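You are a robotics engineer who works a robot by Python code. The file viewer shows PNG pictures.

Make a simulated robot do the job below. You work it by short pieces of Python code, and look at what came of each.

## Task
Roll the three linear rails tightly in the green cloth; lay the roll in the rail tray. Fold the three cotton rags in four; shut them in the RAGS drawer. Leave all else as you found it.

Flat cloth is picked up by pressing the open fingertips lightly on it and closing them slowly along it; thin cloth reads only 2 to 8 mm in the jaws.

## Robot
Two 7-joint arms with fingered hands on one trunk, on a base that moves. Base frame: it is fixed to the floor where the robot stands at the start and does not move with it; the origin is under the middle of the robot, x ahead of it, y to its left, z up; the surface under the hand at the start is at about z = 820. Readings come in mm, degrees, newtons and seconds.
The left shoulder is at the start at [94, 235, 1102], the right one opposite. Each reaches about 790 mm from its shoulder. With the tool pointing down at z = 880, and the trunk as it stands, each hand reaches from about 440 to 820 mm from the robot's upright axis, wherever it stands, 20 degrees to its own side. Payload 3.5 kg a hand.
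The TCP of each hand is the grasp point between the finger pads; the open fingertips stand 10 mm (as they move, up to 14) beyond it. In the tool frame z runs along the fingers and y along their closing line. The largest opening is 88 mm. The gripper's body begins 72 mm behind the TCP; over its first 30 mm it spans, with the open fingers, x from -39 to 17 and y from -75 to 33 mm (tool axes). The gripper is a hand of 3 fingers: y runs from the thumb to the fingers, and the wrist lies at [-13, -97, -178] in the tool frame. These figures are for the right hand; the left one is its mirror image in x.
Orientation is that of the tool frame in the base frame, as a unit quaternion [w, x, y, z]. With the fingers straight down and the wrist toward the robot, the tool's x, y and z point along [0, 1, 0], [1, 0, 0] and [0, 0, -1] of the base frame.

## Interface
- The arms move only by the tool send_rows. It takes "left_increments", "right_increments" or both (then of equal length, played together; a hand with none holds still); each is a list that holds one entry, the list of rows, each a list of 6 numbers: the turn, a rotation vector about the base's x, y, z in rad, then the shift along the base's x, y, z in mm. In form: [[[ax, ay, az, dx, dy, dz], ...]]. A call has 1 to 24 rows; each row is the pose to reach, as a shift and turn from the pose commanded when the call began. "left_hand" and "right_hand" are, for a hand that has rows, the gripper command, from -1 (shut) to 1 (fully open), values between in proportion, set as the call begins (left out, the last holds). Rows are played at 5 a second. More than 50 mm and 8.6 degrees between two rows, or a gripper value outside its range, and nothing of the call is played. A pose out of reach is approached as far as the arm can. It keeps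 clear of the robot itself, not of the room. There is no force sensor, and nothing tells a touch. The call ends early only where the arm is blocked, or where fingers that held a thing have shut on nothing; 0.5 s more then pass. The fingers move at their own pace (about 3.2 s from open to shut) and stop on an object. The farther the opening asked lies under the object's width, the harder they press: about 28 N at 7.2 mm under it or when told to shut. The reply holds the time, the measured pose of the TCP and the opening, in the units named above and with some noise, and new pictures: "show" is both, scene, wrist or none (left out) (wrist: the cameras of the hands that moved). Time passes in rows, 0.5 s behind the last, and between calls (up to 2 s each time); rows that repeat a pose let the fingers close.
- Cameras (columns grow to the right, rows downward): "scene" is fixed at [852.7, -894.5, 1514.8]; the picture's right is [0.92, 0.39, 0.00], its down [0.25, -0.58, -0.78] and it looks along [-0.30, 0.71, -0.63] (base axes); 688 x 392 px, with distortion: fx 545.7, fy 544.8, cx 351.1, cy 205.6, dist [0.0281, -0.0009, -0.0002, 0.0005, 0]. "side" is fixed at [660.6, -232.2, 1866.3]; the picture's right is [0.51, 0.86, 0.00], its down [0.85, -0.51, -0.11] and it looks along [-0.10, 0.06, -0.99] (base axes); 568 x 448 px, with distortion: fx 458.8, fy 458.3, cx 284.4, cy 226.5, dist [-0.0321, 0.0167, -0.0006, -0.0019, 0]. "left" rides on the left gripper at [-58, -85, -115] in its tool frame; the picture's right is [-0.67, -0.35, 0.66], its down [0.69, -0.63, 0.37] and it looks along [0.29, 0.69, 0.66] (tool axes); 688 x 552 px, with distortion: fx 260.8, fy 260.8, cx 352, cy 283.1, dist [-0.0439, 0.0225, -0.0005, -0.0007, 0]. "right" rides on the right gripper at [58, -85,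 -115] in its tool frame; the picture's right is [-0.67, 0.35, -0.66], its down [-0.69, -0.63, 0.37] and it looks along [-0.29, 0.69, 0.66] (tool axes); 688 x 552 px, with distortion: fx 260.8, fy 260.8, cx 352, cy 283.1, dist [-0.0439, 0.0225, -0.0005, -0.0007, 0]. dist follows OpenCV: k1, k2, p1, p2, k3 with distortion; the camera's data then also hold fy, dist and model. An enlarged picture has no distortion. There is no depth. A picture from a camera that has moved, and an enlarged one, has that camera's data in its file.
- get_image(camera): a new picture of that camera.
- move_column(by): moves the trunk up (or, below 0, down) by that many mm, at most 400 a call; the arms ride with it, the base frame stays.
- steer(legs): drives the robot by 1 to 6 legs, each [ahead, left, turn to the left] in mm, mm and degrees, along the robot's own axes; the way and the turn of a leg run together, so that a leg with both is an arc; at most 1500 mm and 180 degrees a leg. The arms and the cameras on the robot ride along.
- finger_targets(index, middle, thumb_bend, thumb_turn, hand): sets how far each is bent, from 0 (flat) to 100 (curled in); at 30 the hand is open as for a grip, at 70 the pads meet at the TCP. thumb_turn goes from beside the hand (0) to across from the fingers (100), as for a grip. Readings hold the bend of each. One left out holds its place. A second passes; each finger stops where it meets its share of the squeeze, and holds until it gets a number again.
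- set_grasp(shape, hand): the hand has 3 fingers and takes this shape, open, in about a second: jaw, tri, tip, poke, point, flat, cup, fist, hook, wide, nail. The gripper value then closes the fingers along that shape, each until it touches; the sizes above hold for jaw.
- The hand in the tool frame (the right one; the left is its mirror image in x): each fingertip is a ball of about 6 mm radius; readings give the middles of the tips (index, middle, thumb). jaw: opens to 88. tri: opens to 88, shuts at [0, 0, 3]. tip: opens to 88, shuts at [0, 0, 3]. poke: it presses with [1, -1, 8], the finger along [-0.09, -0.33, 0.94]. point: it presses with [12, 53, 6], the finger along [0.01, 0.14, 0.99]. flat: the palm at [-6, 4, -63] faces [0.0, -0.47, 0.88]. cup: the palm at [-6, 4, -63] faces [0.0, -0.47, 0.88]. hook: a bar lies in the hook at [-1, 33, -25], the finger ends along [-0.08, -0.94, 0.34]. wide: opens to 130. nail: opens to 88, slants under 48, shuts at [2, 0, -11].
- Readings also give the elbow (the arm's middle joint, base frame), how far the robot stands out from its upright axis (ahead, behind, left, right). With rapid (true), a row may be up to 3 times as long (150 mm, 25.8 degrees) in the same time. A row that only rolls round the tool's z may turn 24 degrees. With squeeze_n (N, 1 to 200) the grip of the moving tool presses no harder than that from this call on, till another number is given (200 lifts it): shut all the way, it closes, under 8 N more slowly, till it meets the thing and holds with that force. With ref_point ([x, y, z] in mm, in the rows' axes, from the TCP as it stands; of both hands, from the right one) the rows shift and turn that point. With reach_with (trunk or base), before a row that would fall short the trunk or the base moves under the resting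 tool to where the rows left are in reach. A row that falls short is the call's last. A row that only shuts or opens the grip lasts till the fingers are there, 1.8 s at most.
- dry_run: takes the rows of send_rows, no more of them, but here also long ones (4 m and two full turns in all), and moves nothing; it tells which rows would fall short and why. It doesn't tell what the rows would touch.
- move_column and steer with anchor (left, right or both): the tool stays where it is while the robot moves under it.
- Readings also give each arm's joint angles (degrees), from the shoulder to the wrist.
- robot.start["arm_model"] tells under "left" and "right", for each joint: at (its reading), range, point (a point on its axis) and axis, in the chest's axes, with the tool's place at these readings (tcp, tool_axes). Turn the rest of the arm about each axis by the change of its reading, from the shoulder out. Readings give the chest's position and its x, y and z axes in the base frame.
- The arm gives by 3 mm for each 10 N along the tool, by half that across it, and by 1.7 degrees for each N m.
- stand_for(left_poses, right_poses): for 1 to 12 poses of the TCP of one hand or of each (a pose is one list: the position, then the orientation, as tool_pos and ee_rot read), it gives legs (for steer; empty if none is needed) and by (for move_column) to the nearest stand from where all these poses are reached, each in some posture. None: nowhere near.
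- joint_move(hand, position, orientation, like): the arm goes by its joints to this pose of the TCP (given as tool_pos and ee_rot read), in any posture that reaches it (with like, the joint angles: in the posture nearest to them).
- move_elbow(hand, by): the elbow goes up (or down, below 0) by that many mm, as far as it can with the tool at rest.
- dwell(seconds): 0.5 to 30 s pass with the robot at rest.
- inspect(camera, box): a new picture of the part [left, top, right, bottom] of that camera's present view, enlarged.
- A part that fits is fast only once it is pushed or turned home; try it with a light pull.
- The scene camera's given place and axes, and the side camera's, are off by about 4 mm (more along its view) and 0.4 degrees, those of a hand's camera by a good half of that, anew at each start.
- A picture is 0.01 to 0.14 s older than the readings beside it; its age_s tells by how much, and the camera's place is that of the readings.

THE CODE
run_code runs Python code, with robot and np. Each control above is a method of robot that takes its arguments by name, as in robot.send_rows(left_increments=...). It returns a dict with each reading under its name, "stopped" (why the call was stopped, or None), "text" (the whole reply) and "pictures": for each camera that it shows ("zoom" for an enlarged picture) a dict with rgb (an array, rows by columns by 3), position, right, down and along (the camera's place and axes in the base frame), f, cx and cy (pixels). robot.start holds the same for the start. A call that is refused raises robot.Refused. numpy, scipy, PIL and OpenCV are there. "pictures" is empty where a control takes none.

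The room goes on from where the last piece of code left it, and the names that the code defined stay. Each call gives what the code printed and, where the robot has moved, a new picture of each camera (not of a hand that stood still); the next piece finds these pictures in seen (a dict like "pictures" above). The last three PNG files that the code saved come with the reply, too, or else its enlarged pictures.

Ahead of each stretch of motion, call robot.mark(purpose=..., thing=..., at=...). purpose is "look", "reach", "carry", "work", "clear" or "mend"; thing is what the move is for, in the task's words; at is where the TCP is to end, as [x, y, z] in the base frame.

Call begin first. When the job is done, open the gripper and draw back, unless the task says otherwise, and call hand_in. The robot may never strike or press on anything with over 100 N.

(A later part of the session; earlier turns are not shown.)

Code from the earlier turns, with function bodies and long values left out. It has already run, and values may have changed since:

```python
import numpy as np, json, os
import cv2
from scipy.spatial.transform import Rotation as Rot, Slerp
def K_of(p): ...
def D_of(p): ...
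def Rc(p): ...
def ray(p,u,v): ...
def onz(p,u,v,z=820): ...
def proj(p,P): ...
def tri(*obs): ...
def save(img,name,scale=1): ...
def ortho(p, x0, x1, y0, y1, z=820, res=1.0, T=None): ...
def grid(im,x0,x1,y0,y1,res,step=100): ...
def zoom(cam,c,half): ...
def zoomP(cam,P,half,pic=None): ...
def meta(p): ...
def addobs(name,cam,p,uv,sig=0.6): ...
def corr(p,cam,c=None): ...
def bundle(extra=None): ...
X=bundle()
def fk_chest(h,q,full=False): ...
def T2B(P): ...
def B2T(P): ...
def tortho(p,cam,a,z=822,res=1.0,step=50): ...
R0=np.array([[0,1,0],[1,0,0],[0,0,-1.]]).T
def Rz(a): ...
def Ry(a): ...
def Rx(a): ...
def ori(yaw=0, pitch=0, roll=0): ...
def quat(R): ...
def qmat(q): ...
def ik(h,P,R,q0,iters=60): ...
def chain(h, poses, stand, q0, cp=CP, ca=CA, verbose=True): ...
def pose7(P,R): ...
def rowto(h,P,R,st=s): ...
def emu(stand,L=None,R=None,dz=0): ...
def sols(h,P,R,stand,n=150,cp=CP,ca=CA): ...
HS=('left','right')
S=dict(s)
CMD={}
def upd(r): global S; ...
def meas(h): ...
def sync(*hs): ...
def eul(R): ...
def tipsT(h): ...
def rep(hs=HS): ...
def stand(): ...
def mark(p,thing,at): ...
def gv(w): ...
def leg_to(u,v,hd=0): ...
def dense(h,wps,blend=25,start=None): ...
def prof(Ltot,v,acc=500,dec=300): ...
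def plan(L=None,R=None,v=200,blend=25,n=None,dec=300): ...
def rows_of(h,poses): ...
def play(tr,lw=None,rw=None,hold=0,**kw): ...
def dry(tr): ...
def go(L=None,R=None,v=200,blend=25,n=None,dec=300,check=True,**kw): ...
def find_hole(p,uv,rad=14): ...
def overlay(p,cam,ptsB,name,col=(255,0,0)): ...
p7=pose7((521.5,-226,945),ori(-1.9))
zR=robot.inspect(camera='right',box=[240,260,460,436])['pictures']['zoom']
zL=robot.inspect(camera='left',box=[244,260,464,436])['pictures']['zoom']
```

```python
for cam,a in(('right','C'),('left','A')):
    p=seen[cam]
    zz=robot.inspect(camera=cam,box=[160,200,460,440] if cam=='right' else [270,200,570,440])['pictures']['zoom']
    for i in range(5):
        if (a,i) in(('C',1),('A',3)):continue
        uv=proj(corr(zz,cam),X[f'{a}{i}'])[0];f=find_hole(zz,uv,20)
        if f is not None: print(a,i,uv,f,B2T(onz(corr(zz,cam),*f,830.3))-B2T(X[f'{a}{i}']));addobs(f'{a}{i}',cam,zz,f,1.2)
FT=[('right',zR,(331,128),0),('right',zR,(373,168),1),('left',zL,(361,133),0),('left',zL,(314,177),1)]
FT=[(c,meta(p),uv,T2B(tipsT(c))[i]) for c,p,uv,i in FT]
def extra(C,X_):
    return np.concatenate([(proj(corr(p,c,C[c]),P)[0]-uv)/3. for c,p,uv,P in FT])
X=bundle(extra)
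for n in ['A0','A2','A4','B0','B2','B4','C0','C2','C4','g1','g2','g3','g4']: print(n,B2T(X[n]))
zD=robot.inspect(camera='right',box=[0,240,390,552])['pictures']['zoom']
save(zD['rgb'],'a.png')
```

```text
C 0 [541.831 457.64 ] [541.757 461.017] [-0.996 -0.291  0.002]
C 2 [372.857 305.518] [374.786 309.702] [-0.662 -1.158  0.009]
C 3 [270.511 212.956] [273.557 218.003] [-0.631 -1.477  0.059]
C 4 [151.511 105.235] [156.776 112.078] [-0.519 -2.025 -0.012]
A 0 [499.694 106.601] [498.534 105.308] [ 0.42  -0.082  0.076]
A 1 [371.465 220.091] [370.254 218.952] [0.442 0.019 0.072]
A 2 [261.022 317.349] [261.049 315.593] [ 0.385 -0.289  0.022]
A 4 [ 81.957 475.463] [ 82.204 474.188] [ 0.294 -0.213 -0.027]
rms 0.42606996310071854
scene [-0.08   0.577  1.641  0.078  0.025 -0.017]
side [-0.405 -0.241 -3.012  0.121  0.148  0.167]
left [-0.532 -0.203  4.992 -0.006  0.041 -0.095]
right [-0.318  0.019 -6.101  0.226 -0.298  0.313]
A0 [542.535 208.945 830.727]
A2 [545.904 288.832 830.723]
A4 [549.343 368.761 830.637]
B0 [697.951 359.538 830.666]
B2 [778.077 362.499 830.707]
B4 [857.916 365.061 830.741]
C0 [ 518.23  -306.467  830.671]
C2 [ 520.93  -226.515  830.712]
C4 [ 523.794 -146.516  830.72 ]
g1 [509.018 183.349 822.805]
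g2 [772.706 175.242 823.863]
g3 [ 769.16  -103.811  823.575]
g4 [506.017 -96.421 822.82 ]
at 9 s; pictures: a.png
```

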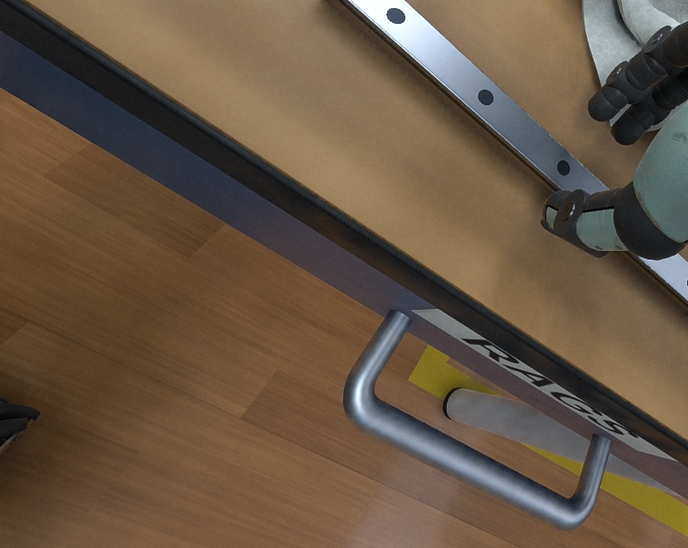

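```python
ZT=820.7
sync()
mark('reach','linear rails',(546.4,288.8,831.7))
r=go(L=[((546.4,288.8,831.7),ori(-2.4))],R=[((521.4,-226.3,831.0),ori(-2.0))],v=60)
def grip(lw=None,rw=None,n=1,**kw):
    tr={h:[CMD[h]]*n for h,w in(('left',lw),('right',rw)) if w is not None}
    return play(tr,lw=lw,rw=rw,**kw)
r=grip(0,0)
for h in HS: print(S[h+'_fingertips'],tipsT(h))
```

```text
dry(3 rows): every row is in reach
left joints allow a turn about the tool's z of: [300.0, -40.0]
right joints allow a turn about the tool's z of: [40.0, -300.0]
L t=10.3 [546.4 289.4 831.9] ypr [-2.2 -0.1 -0.1] dev [0.  0.6 0.2] w 30.1 bend [56.0, 56.0, 56.0, 100.0] q [ 49  78 -51 136  63 -85  98]
R t=10.3 [ 521.5 -226.4  830.7] ypr [-2.2  0.1  0.1] dev [ 0.1 -0.1 -0.3] w 33.2 bend [56.0, 56.0, 55.0, 100.0] q [ 35  86 -40 140  61 -80  99]
left joints allow a turn about the tool's z of: [300.0, -40.0]
right joints allow a turn about the tool's z of: [40.0, -300.0]
L t=12.4 [546.6 288.8 831.6] ypr [-2.2 -0.2 -0.1] dev [ 0.2  0.  -0.1] w 7.7 bend [68.0, 67.0, 63.0, 100.0] q [ 49  78 -51 136  62 -85  98]
R t=12.4 [ 521.5 -226.6  831. ] ypr [-2.4  0.1  0.1] dev [ 0.1 -0.3  0. ] w 9.1 bend [66.0, 65.0, 64.0, 100.0] q [ 35  86 -40 140  61 -81  99]
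[[-4.7, 9.0, 2.1], [9.0, 9.1, 2.2], [0.0, -11.8, 1.6]] [[555.372 283.758 829.54 ]
 [556.003 297.443 829.411]
 [534.768 289.261 829.96 ]]
[[5.9, 9.5, 2.7], [-8.7, 11.2, 3.3], [0.4, -10.0, 2.0]] [[ 531.236 -221.131  828.29 ]
 [ 532.328 -235.788  827.672]
 [ 511.526 -225.818  829.017]]
at 12 s; pictures: scene, right, left, side
```

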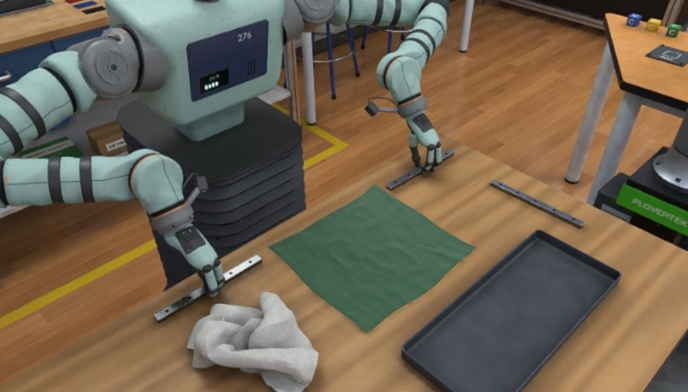

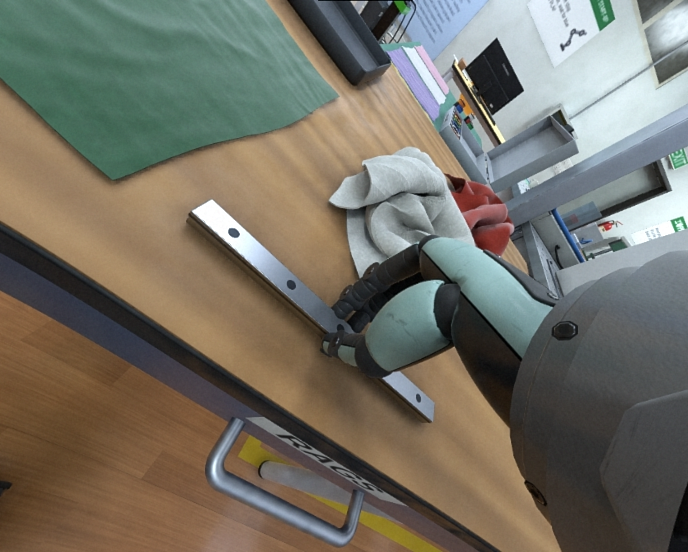

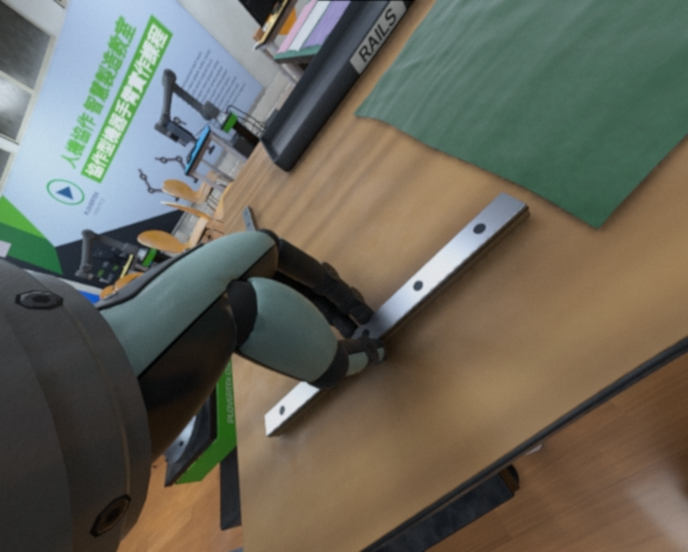

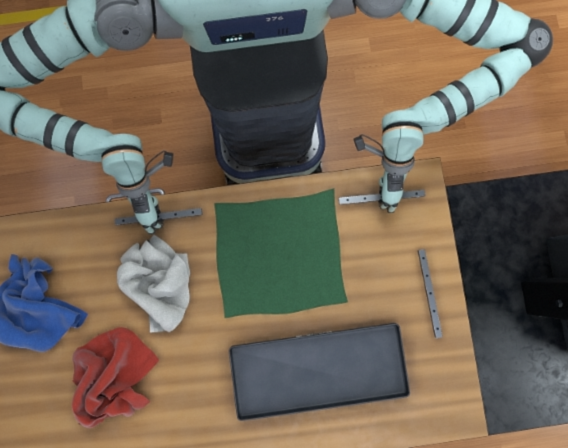

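```python
def zm(cam,PT,half):
    p=robot.get_image(camera=cam)['pictures'][cam]
    return zoom(cam,proj(corr(p,cam),T2B(PT))[0],half)
def sheet(ims,name,cols=2):
    ims=[i['rgb'] if isinstance(i,dict) else i for i in ims]
    H=max(i.shape[0] for i in ims);W=max(i.shape[1] for i in ims);rows=(len(ims)+cols-1)//cols
    out=np.zeros((H*rows,W*cols,3),np.uint8)
    for k,i in enumerate(ims): out[(k//cols)*H:(k//cols)*H+i.shape[0],(k%cols)*W:(k%cols)*W+i.shape[1]]=i
    save(out,name)
def ov(p,cam,ptsT,col=(255,0,0)):
    im=p['rgb'].copy()
    for q in proj(corr(p,cam),T2B(ptsT)):
        if np.all(np.abs(q)<1e4): cv2.drawMarker(im,(int(round(q[0])),int(round(q[1]))),col,cv2.MARKER_CROSS,9,1)
    return im
a=zm('right',meas('right')[0],57);b=zm('left',meas('left')[0],57);c=zm('scene',meas('right')[0],57);d=zm('scene',meas('left')[0],57)
sheet([ov(a,'right',tipsT('right')),ov(b,'left',tipsT('left')),c,d],'a.png')
```

```text
at 12 s; pictures: a.png
```

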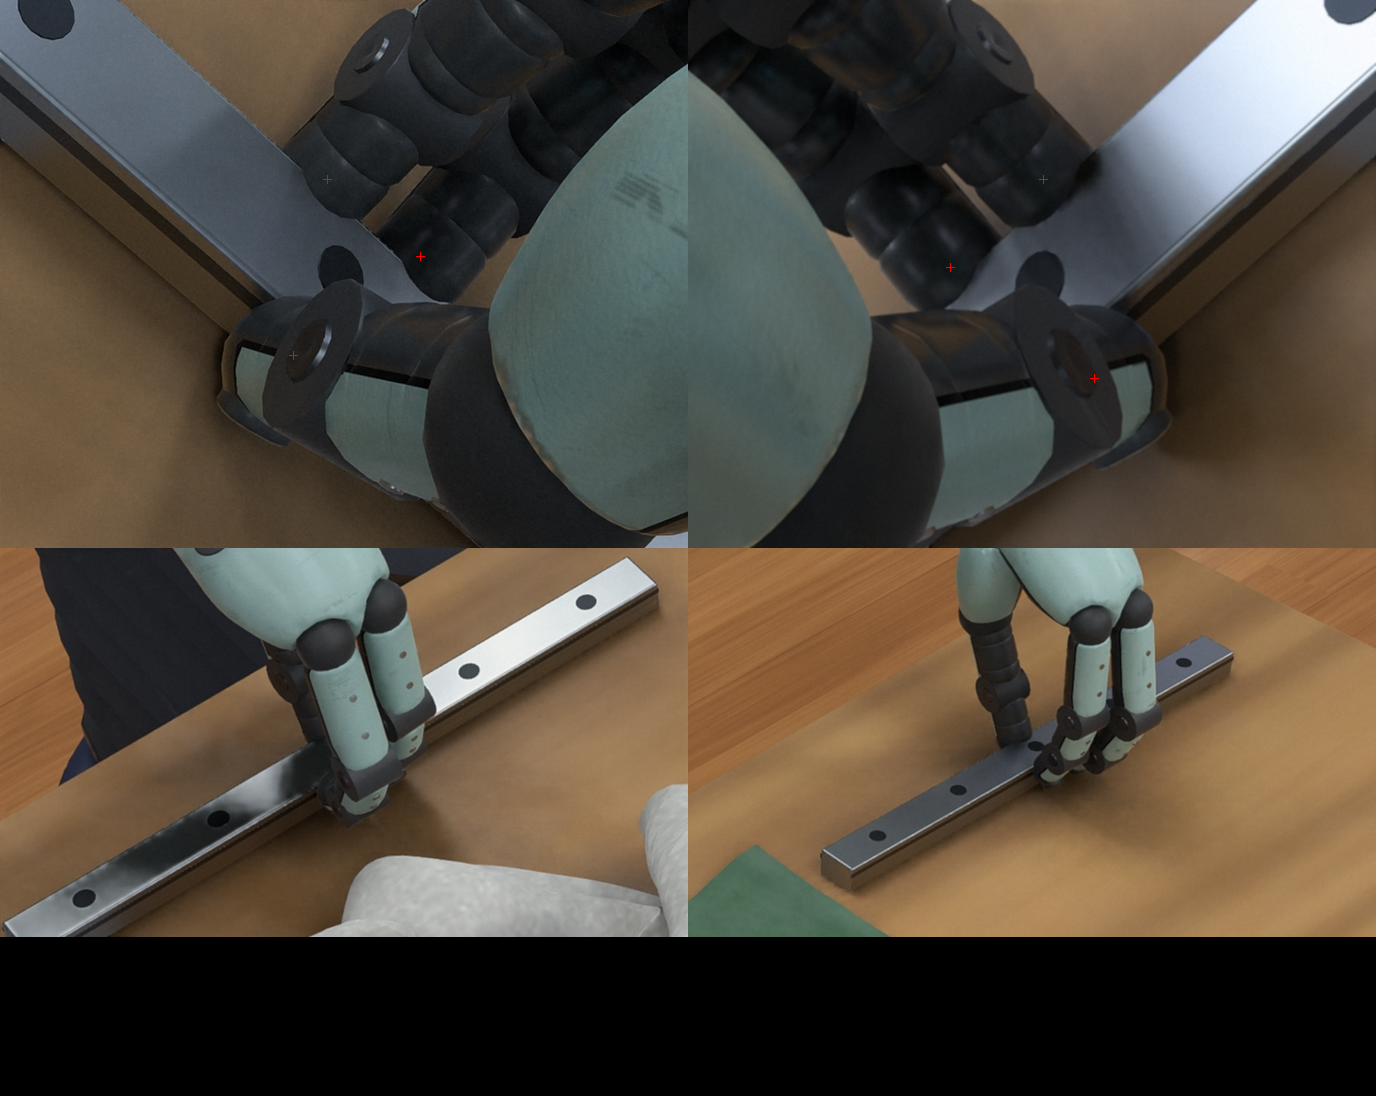

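```python
mark('carry','linear rails',(521.4,-226.3,852))
r=go(L=[(546.4,288.8,852)],R=[(521.4,-226.3,852)],v=35)
a=zm('scene',meas('right')[0],70);b=zm('scene',meas('left')[0],60);c=zm('side',meas('right')[0],60);d=zm('side',meas('left')[0],60)
sheet([a,b,c,d],'a.png')
```

```text
dry(4 rows): every row is in reach
left joints allow a turn about the tool's z of: [310.0, -40.0]
right joints allow a turn about the tool's z of: [40.0, -310.0]
L t=13.7 [546.3 289.4 851.7] ypr [-2.2 -0.1 -0.1] dev [-0.1  0.6 -0.3] w 7.7 bend [68.0, 67.0, 63.0, 100.0] q [ 51  80 -49 137  67 -86  99]
R t=13.7 [ 521.6 -226.1  852. ] ypr [-2.2  0.1  0.1] dev [0.2 0.2 0. ] w 8.8 bend [66.0, 65.0, 64.0, 100.0] q [ 38  88 -38 141  66 -82  99]
at 14 s; pictures: scene, right, left, side, a.png
```

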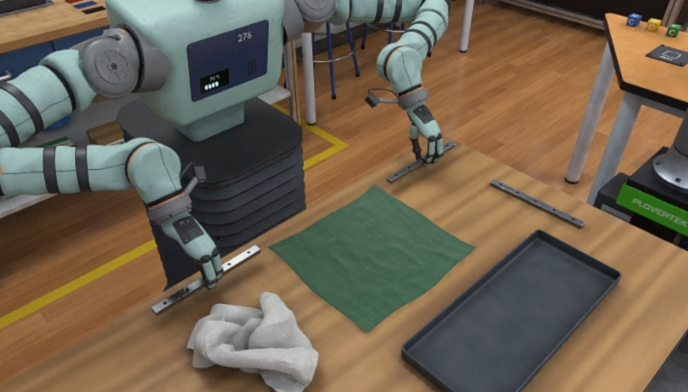

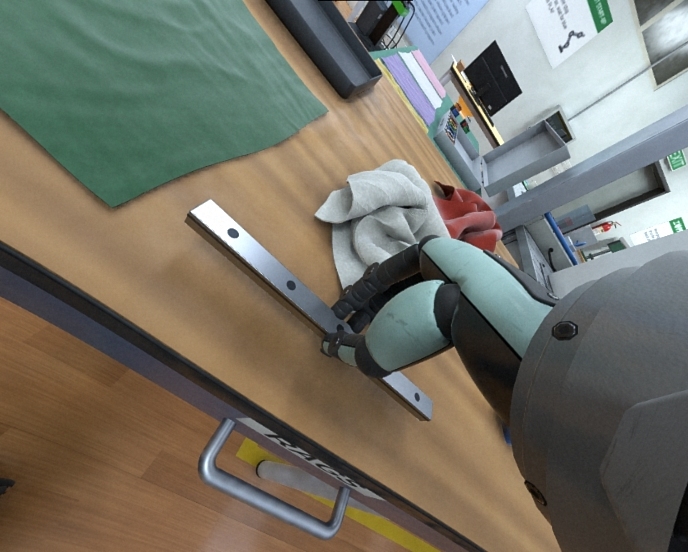

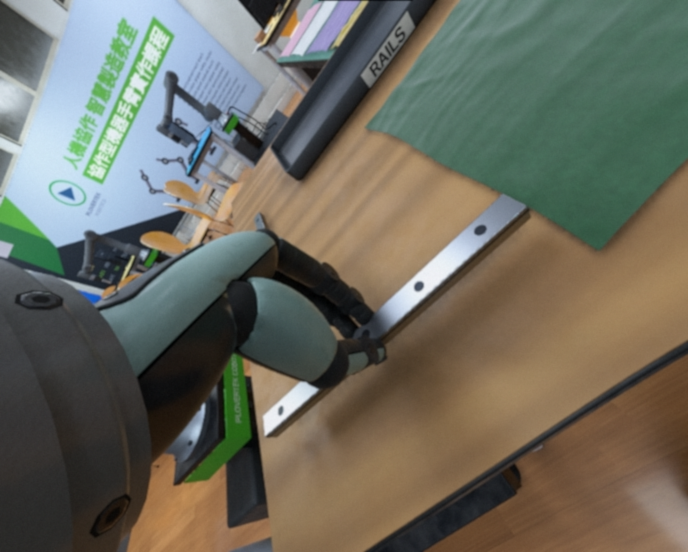

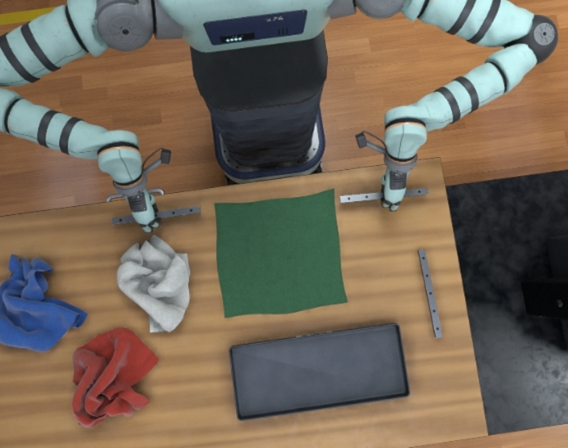

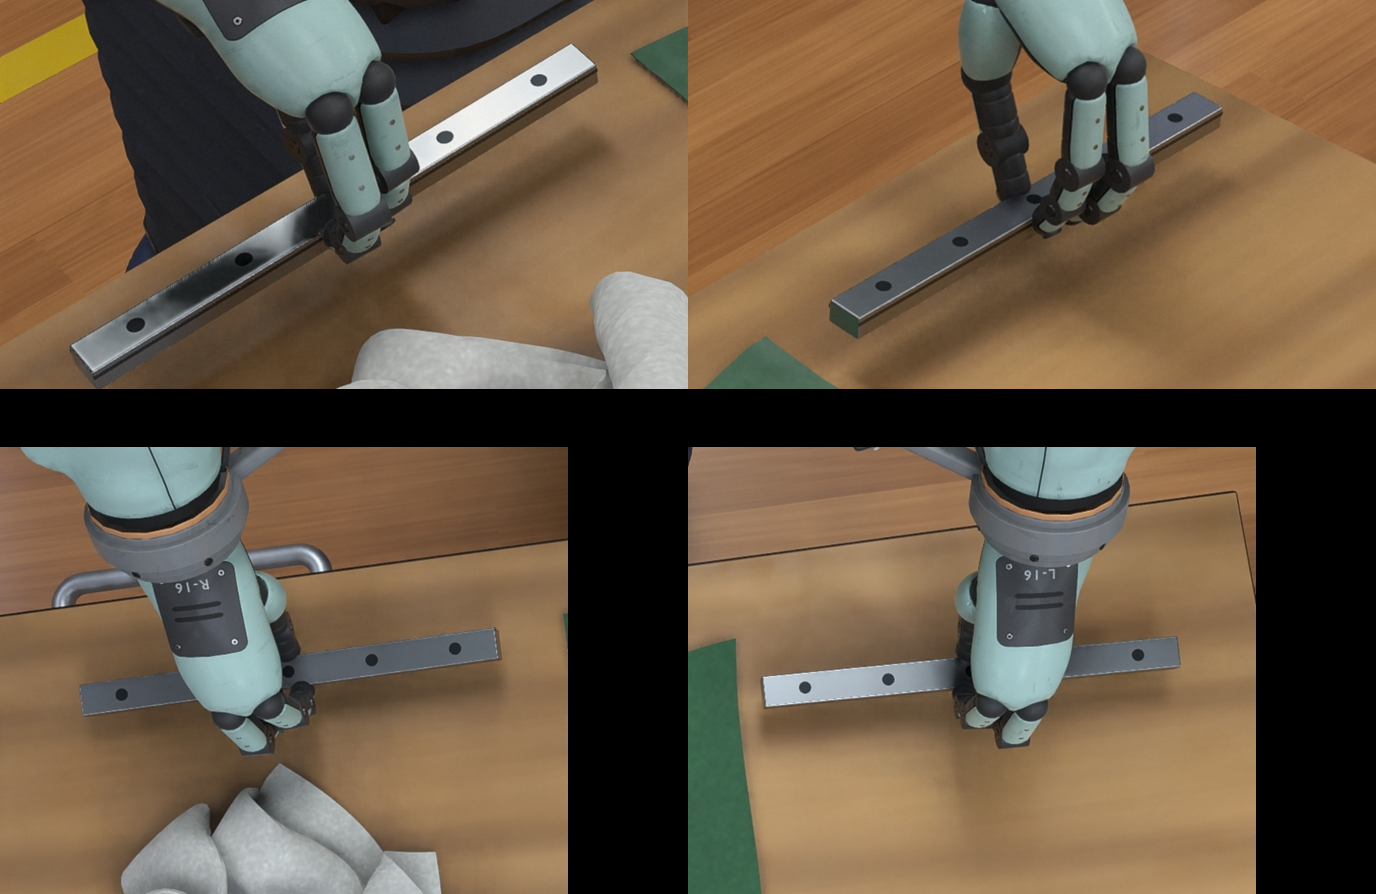

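```python
def hole3(views,rad=12):
    o=[]
    for p,cam,uv in views:
        f=find_hole(p,uv,rad);o.append((corr(p,cam),*(f if f is not None else uv)))
    P,e=tri(*o);return B2T(P),np.round(e,1)
INH={}
for h,e0,e4 in(('right',[(a,'scene',(136,325)),(c,'side',(122,247.5)),],[(a,'scene',(538.5,80)),(c,'side',(455,201.5))]),('left',[(b,'scene',(195.5,286)),(d,'side',(117,240.5))],[(b,'scene',(487,118)),(d,'side',(449.5,208))])):
    p0,q0=hole3(e0);p4,q4=hole3(e4);P,R=meas(h);ax=(p4-p0)/np.linalg.norm(p4-p0)
    print(h,p0,q0,p4,q4,'yaw',np.degrees(np.arctan2(-ax[0],ax[1])),'mid-tcp',(p0+p4)/2-P)
    INH[h]=(R.T@((p0+p4)/2-P),R.T@ax)
print(INH)
```

```text
right [ 520.927 -305.74   850.776] [0. 0.] [ 520.986 -145.784  853.034] [0.1 0.1] yaw -0.021237001759322395 mid-tcp [-0.629  0.295 -0.095]
left [541.939 209.248 849.528] [0. 0.] [548.558 369.12  852.395] [0.1 0.1] yaw -2.370606367971994 mid-tcp [-1.072 -0.176 -0.739]
{'right': (array([ 0.271, -0.64 ,  0.096]), array([ 0.999, -0.038, -0.013])), 'left': (array([-0.217, -1.065,  0.737]), array([ 1.   ,  0.003, -0.019]))}
at 14 s; pictures: none, as the robot has not moved
```

```python
def tcp_for(h,top,yaw,pitch=0):
    off,ax=INH[h]
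    # orientation that makes the rail level and at this yaw
    axT=R0@ax;target=np.array([0,1.,0]);rv=np.cross(axT,target)
    R=Rz(yaw)@Ry(pitch)@Rot.from_rotvec(rv).as_matrix()@R0
    return np.array(top,float)-R@off,R
VC=38.5
Pp,Rp=tcp_for('right',(623.5,VC,833.8),-1.0);print(Pp,eul(Rp))
mark('carry','linear rail onto the green cloth',Pp)
r=go(R=[((528,-100,866),ori(-2.5)),(Pp+[0,0,22],Rp),(Pp,Rp)],v=190,blend=40,dec=120)
a=zm('scene',meas('right')[0],65);c=zm('side',meas('right')[0],60);b=zm('right',meas('right')[0]+[0,50,-10],100);d=zm('left',meas('right')[0]+[0,60,-10],60)
sheet([a,c,b,d],'a.png')
```

```text
[624.124  38.195 833.9  ] [-3.199 -0.014 -0.744]
dry(14 rows): every row is in reach
right joints allow a turn about the tool's z of: [30.0, -190.0]
R t=17.6 [624.3  37.5 833.5] ypr [-3.5  0.1 -0.8] dev [ 0.1 -0.7 -0.4] w 8.8 bend [66.0, 66.0, 64.0, 100.0] q [  73   30  -61  105   70 -118  121]
at 18 s; pictures: scene, right, side, a.png
```

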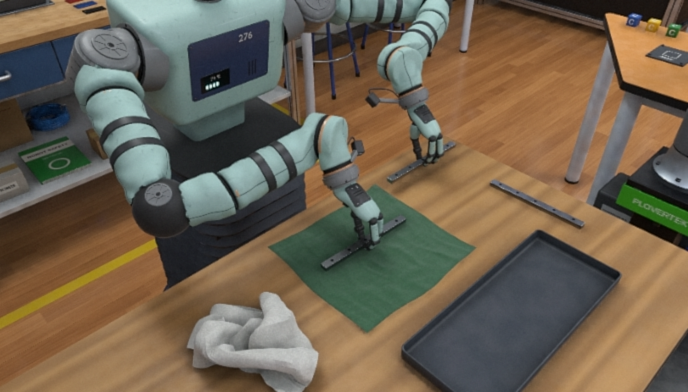

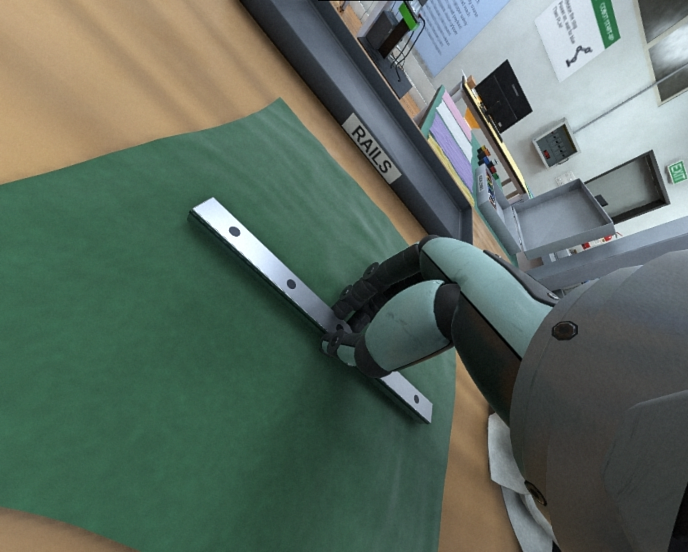

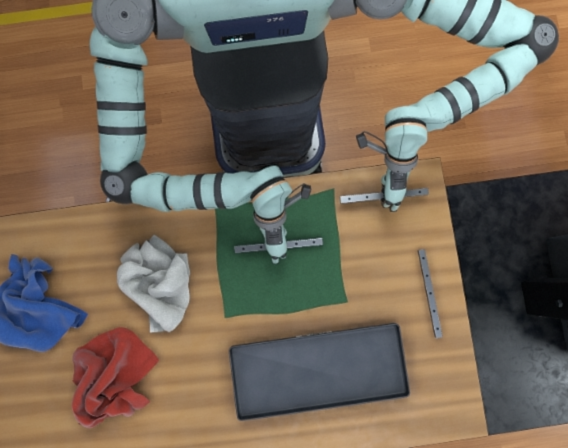

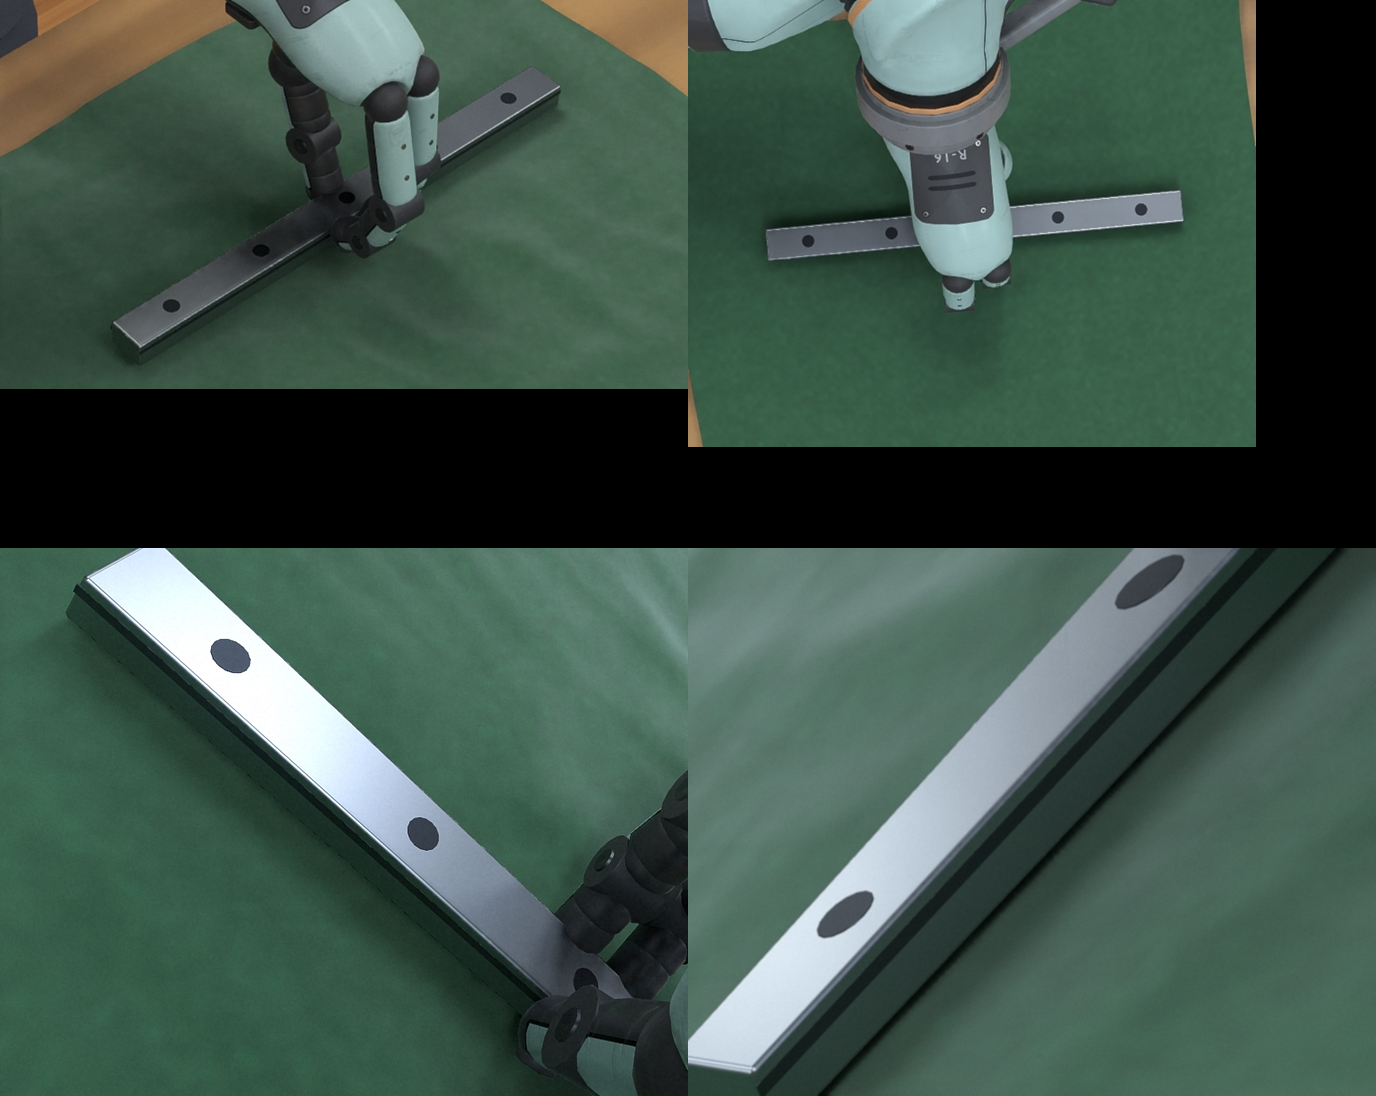

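```python
mark('clear','linear rail',(535,-150,885))
r=grip(rw=26)
Pp,Rp=tcp_for('left',(600,VC,850),-1.0,-21)
r=go(R=[(CMD['right'][0]+[0,0,30],ori(-2)),((540,-150,890),ori(0))],v=220,blend=20)
mark('carry','linear rail onto the green cloth',Pp)
r=go(L=[((555,240,868),ori(-2,-4)),(Pp+[0,0,14],Rp),(Pp,Rp)],v=200,blend=40,dec=200)
a=zm('scene',(615,38,835),65);c=zm('side',(615,38,835),60);b=zm('left',(615,0,835),130);d=zm('right',(615,0,835),100)
sheet([a,c,b,d],'a.png')
```

```text
right joints allow a turn about the tool's z of: [30.0, -190.0]
R t=19.0 [624.1  37.8 833.7] ypr [-3.5  0.1 -0.8] dev [ 0.  -0.4 -0.2] w 26.6 bend [58.0, 58.0, 58.0, 100.0] q [  73   30  -61  105   70 -118  121]
dry(9 rows): every row is in reach
right joints allow a turn about the tool's z of: [30.0, -150.0]
R t=21.8 [ 540.6 -150.1  889.5] ypr [-0.2 -0.1 -0.1] dev [ 0.6 -0.1 -0.5] w 26.6 bend [58.0, 58.0, 58.0, 100.0] q [  54   71  -42  140   80 -107  110]
dry(11 rows): every row is in reach
left joints allow a turn about the tool's z of: [90.0, -60.0]
L t=25.0 [601.3  38.8 850.5] ypr [ -0.8 -20.8  -1.2] dev [ 0.5  0.  -0.6] w 8.0 bend [69.0, 68.0, 63.0, 100.0] q [  69   27  -69  116   47 -122  129]
at 25 s; pictures: scene, right, left, side, a.png
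```

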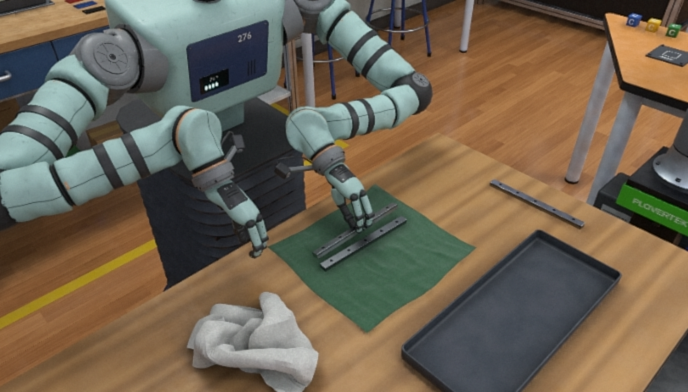

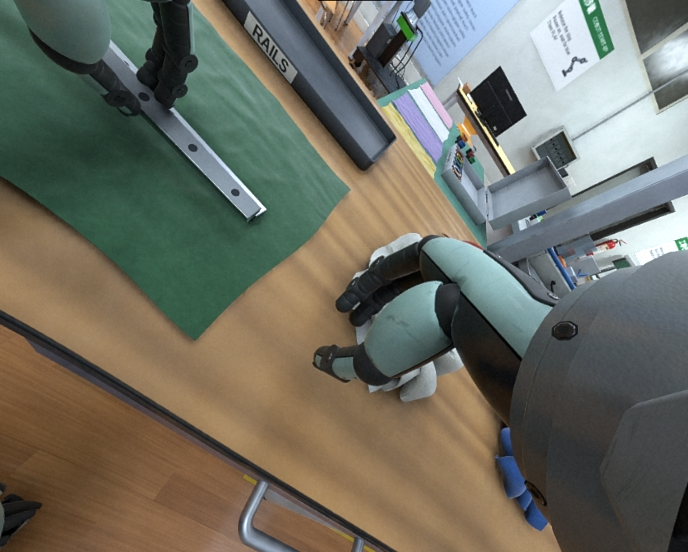

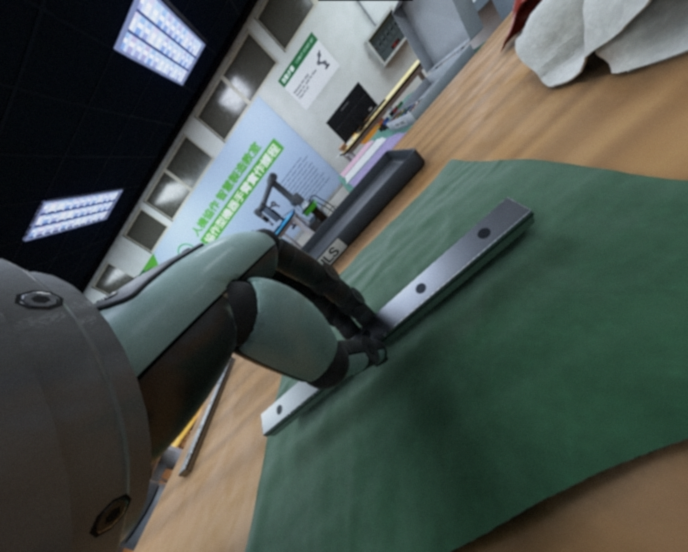

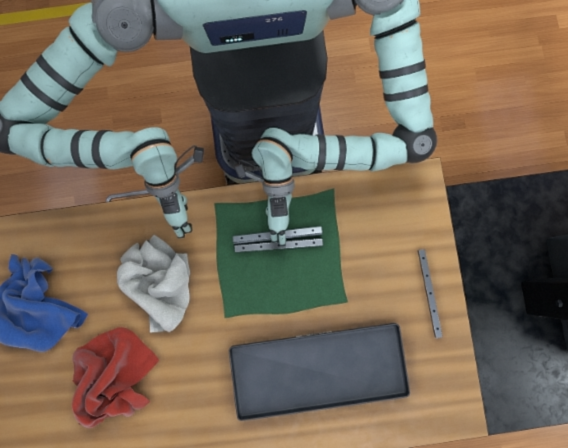

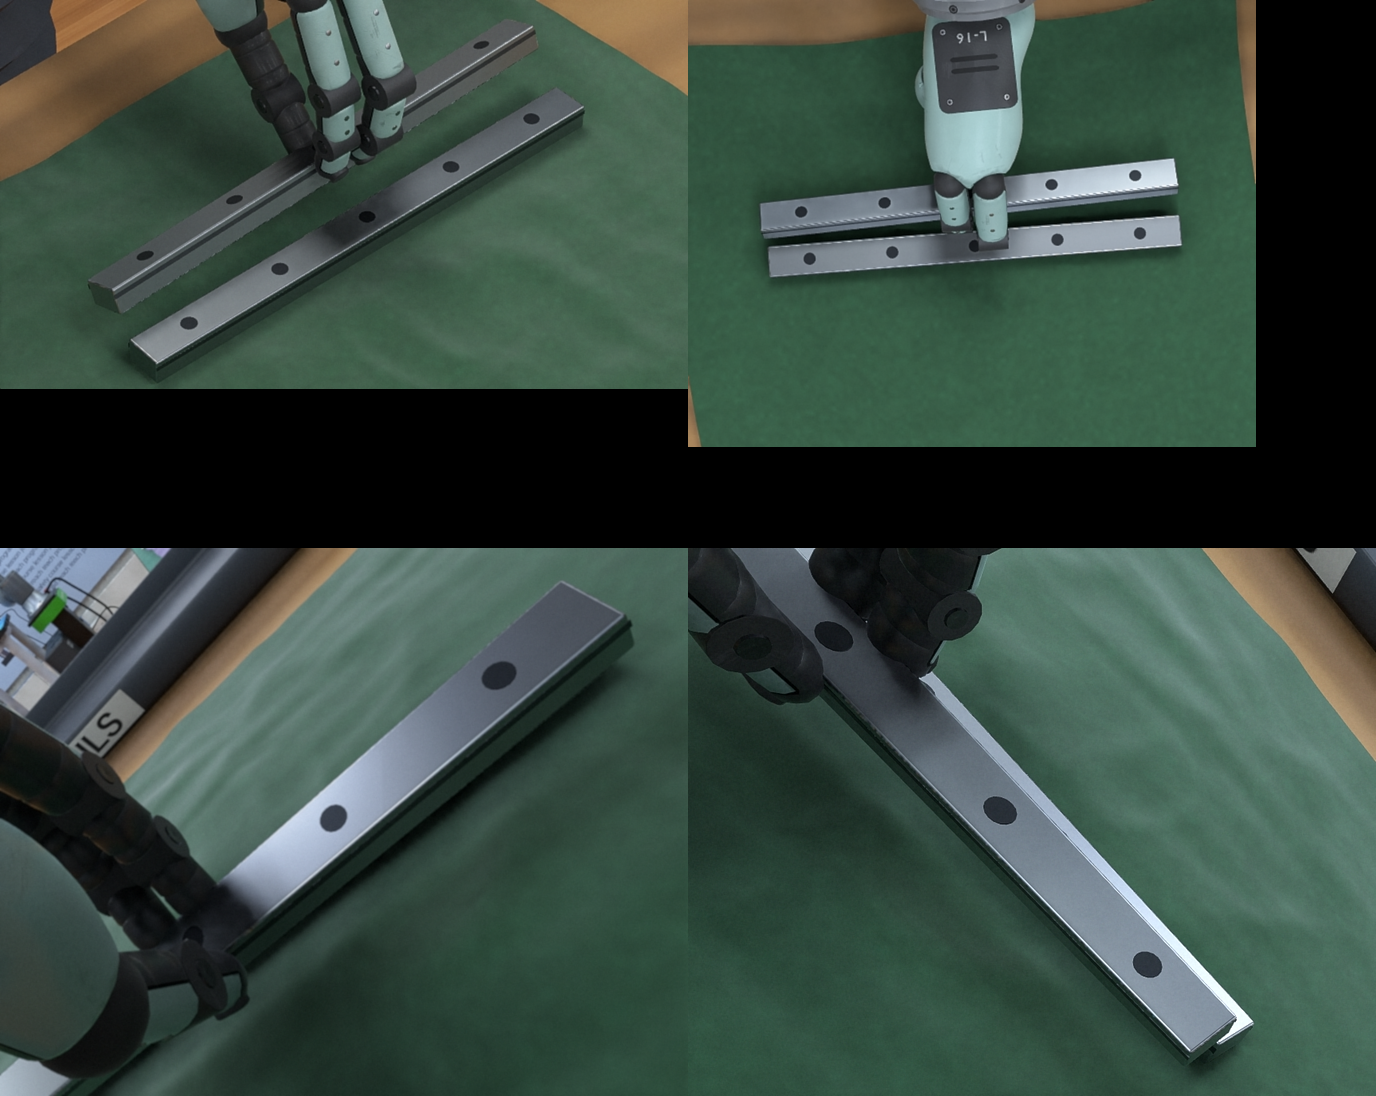

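```python
def railpose(e0,e4):
    p0,q0=hole3(e0);p4,q4=hole3(e4);ax=(p4-p0)/np.linalg.norm(p4-p0);print(p0,q0,p4,q4,'yaw %.2f'%np.degrees(np.arctan2(-ax[0],ax[1])),'mid',(p0+p4)/2);return (p0+p4)/2,ax
mC,aC=railpose([(a,'scene',(189,323)),(c,'side',(121.5,258.5))],[(a,'scene',(531,118.5)),(c,'side',(452,233))])
mA,aA=railpose([(a,'scene',(145,255)),(c,'side',(113,212))],[(a,'scene',(481.5,45)),(c,'side',(447,175.5))])
P,R=meas('left');print(INH['left']);INH['left']=(R.T@(mA-P),R.T@aA);print(INH['left'])
```

```text
[619.077 -42.001 831.411] [0. 0.] [628.615 117.772 831.497] [0. 0.] yaw -3.42 mid [623.846  37.885 831.454]
[597.587 -41.802 847.734] [0. 0.] [602.314 118.116 850.472] [0.1 0.1] yaw -1.69 mid [599.95   38.157 849.103]
(array([-0.217, -1.065,  0.737]), array([ 1.   ,  0.003, -0.019]))
(array([-0.594, -1.713,  0.856]), array([ 0.999,  0.02 , -0.032]))
at 25 s; pictures: none, as the robot has not moved
```

```python
Pp,Rp=tcp_for('left',(602.9,38.9,834.4),-3.4,-24);print(Pp,eul(Rp))
mark('carry','linear rail onto the green cloth',Pp)
r=go(L=[(Pp+[-1,0,5],Rp),(Pp,Rp)],v=40,blend=3)
r=grip(lw=22)
mark('reach','linear rail (far)',(778,362.5,852))
RB=ori(87.85)
r=go(L=[(Pp+[-8,0,35],ori(-3,-18)),((760,345,905),ori(80)),((778,362.3,880),RB),((778,362.3,850),RB)],v=260,blend=30,lw=32)
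a=zm('scene',(615,38,835),65);c=zm('side',(615,38,835),60);b=zm('left',meas('left')[0],130);d=zm('right',(615,0,835),100)
sheet([a,c,ov(b,'left',[B2T(X[f'B{i}']) for i in range(5)]),d],'a.png')
```

```text
[604.149  39.483 835.856] [ -2.116 -23.976  -2.338]
dry(4 rows): every row is in reach
left joints allow a turn about the tool's z of: [160.0, -60.0]
L t=26.2 [604.   40.2 836. ] ypr [ -2.1 -23.9  -2.3] dev [-0.2  0.8  0.1] w 8.0 bend [69.0, 68.0, 63.0, 100.0] q [  69   29  -73  116   39 -116  128]
left joints allow a turn about the tool's z of: [160.0, -60.0]
L t=27.3 [604.6  40.2 837. ] ypr [ -1.9 -23.9  -2.4] dev [0.4 0.7 1.1] w 22.4 bend [59.0, 60.0, 60.0, 100.0] q [  69   29  -73  116   39 -116  128]
dry(15 rows): every row is in reach
Traceback (most recent call last):
  File "code28", line 8, in <module>
    r=go(L=[(Pp+[-8,0,35],ori(-3,-18)),((760,345,905),ori(80)),((778,362.3,880),RB),((778,362.3,850),RB)],v=260,blend=30,lw=32)
  File "code16", line 78, in go
    return play(tr,**kw)
  File "code16", line 65, in play
    r=upd(robot.send_rows(**k))
          ~~~~~~~~~~~~~~~^^^^^
Refused: row 4 steps farther than a row can; nothing moved
at 27 s; pictures: scene, left, side
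```

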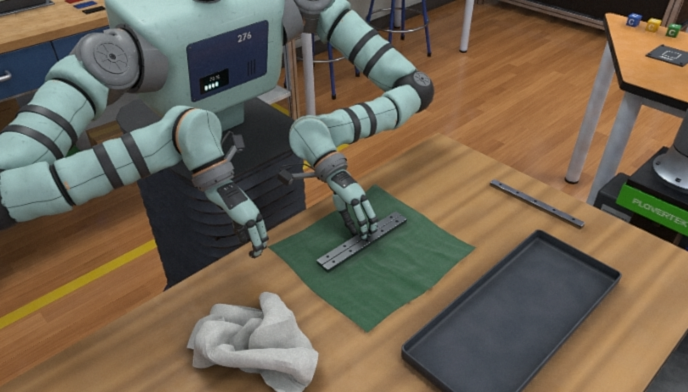

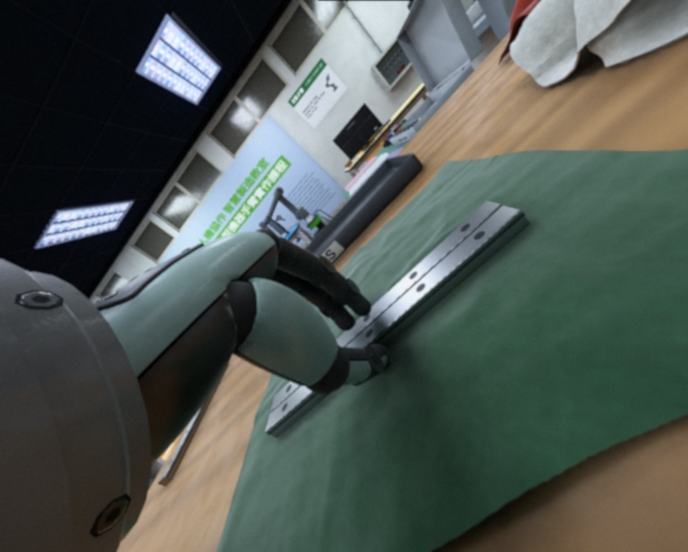

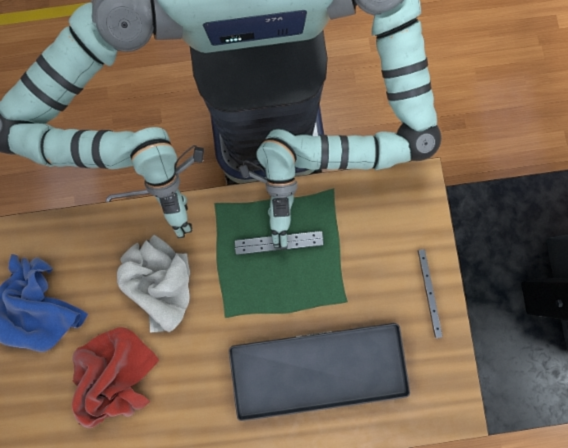

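```python
r=go(L=[(Pp+[-8,0,35],ori(-3,-18)),((760,345,905),ori(80)),((778,362.3,880),RB),((778,362.3,850),RB)],v=228,blend=30,lw=32)
a=zm('scene',(615,38,835),65);c=zm('side',(615,38,835),60);b=zm('left',meas('left')[0],130);d=zm('right',(615,0,835),100)
sheet([a,c,ov(b,'left',[B2T(X[f'B{i}']) for i in range(5)]),d],'a.png')
```

```text
dry(16 rows): every row is in reach
left joints allow a turn about the tool's z of: [150.0, -10.0]
L t=31.5 [777.8 362.5 849.4] ypr [87.6 -0.2  0.1] dev [-0.2  0.2 -0.6] w 31.5 bend [56.0, 55.0, 56.0, 100.0] q [  83   32  -52   41   79 -127  151]
at 32 s; pictures: scene, left, side, a.png
```

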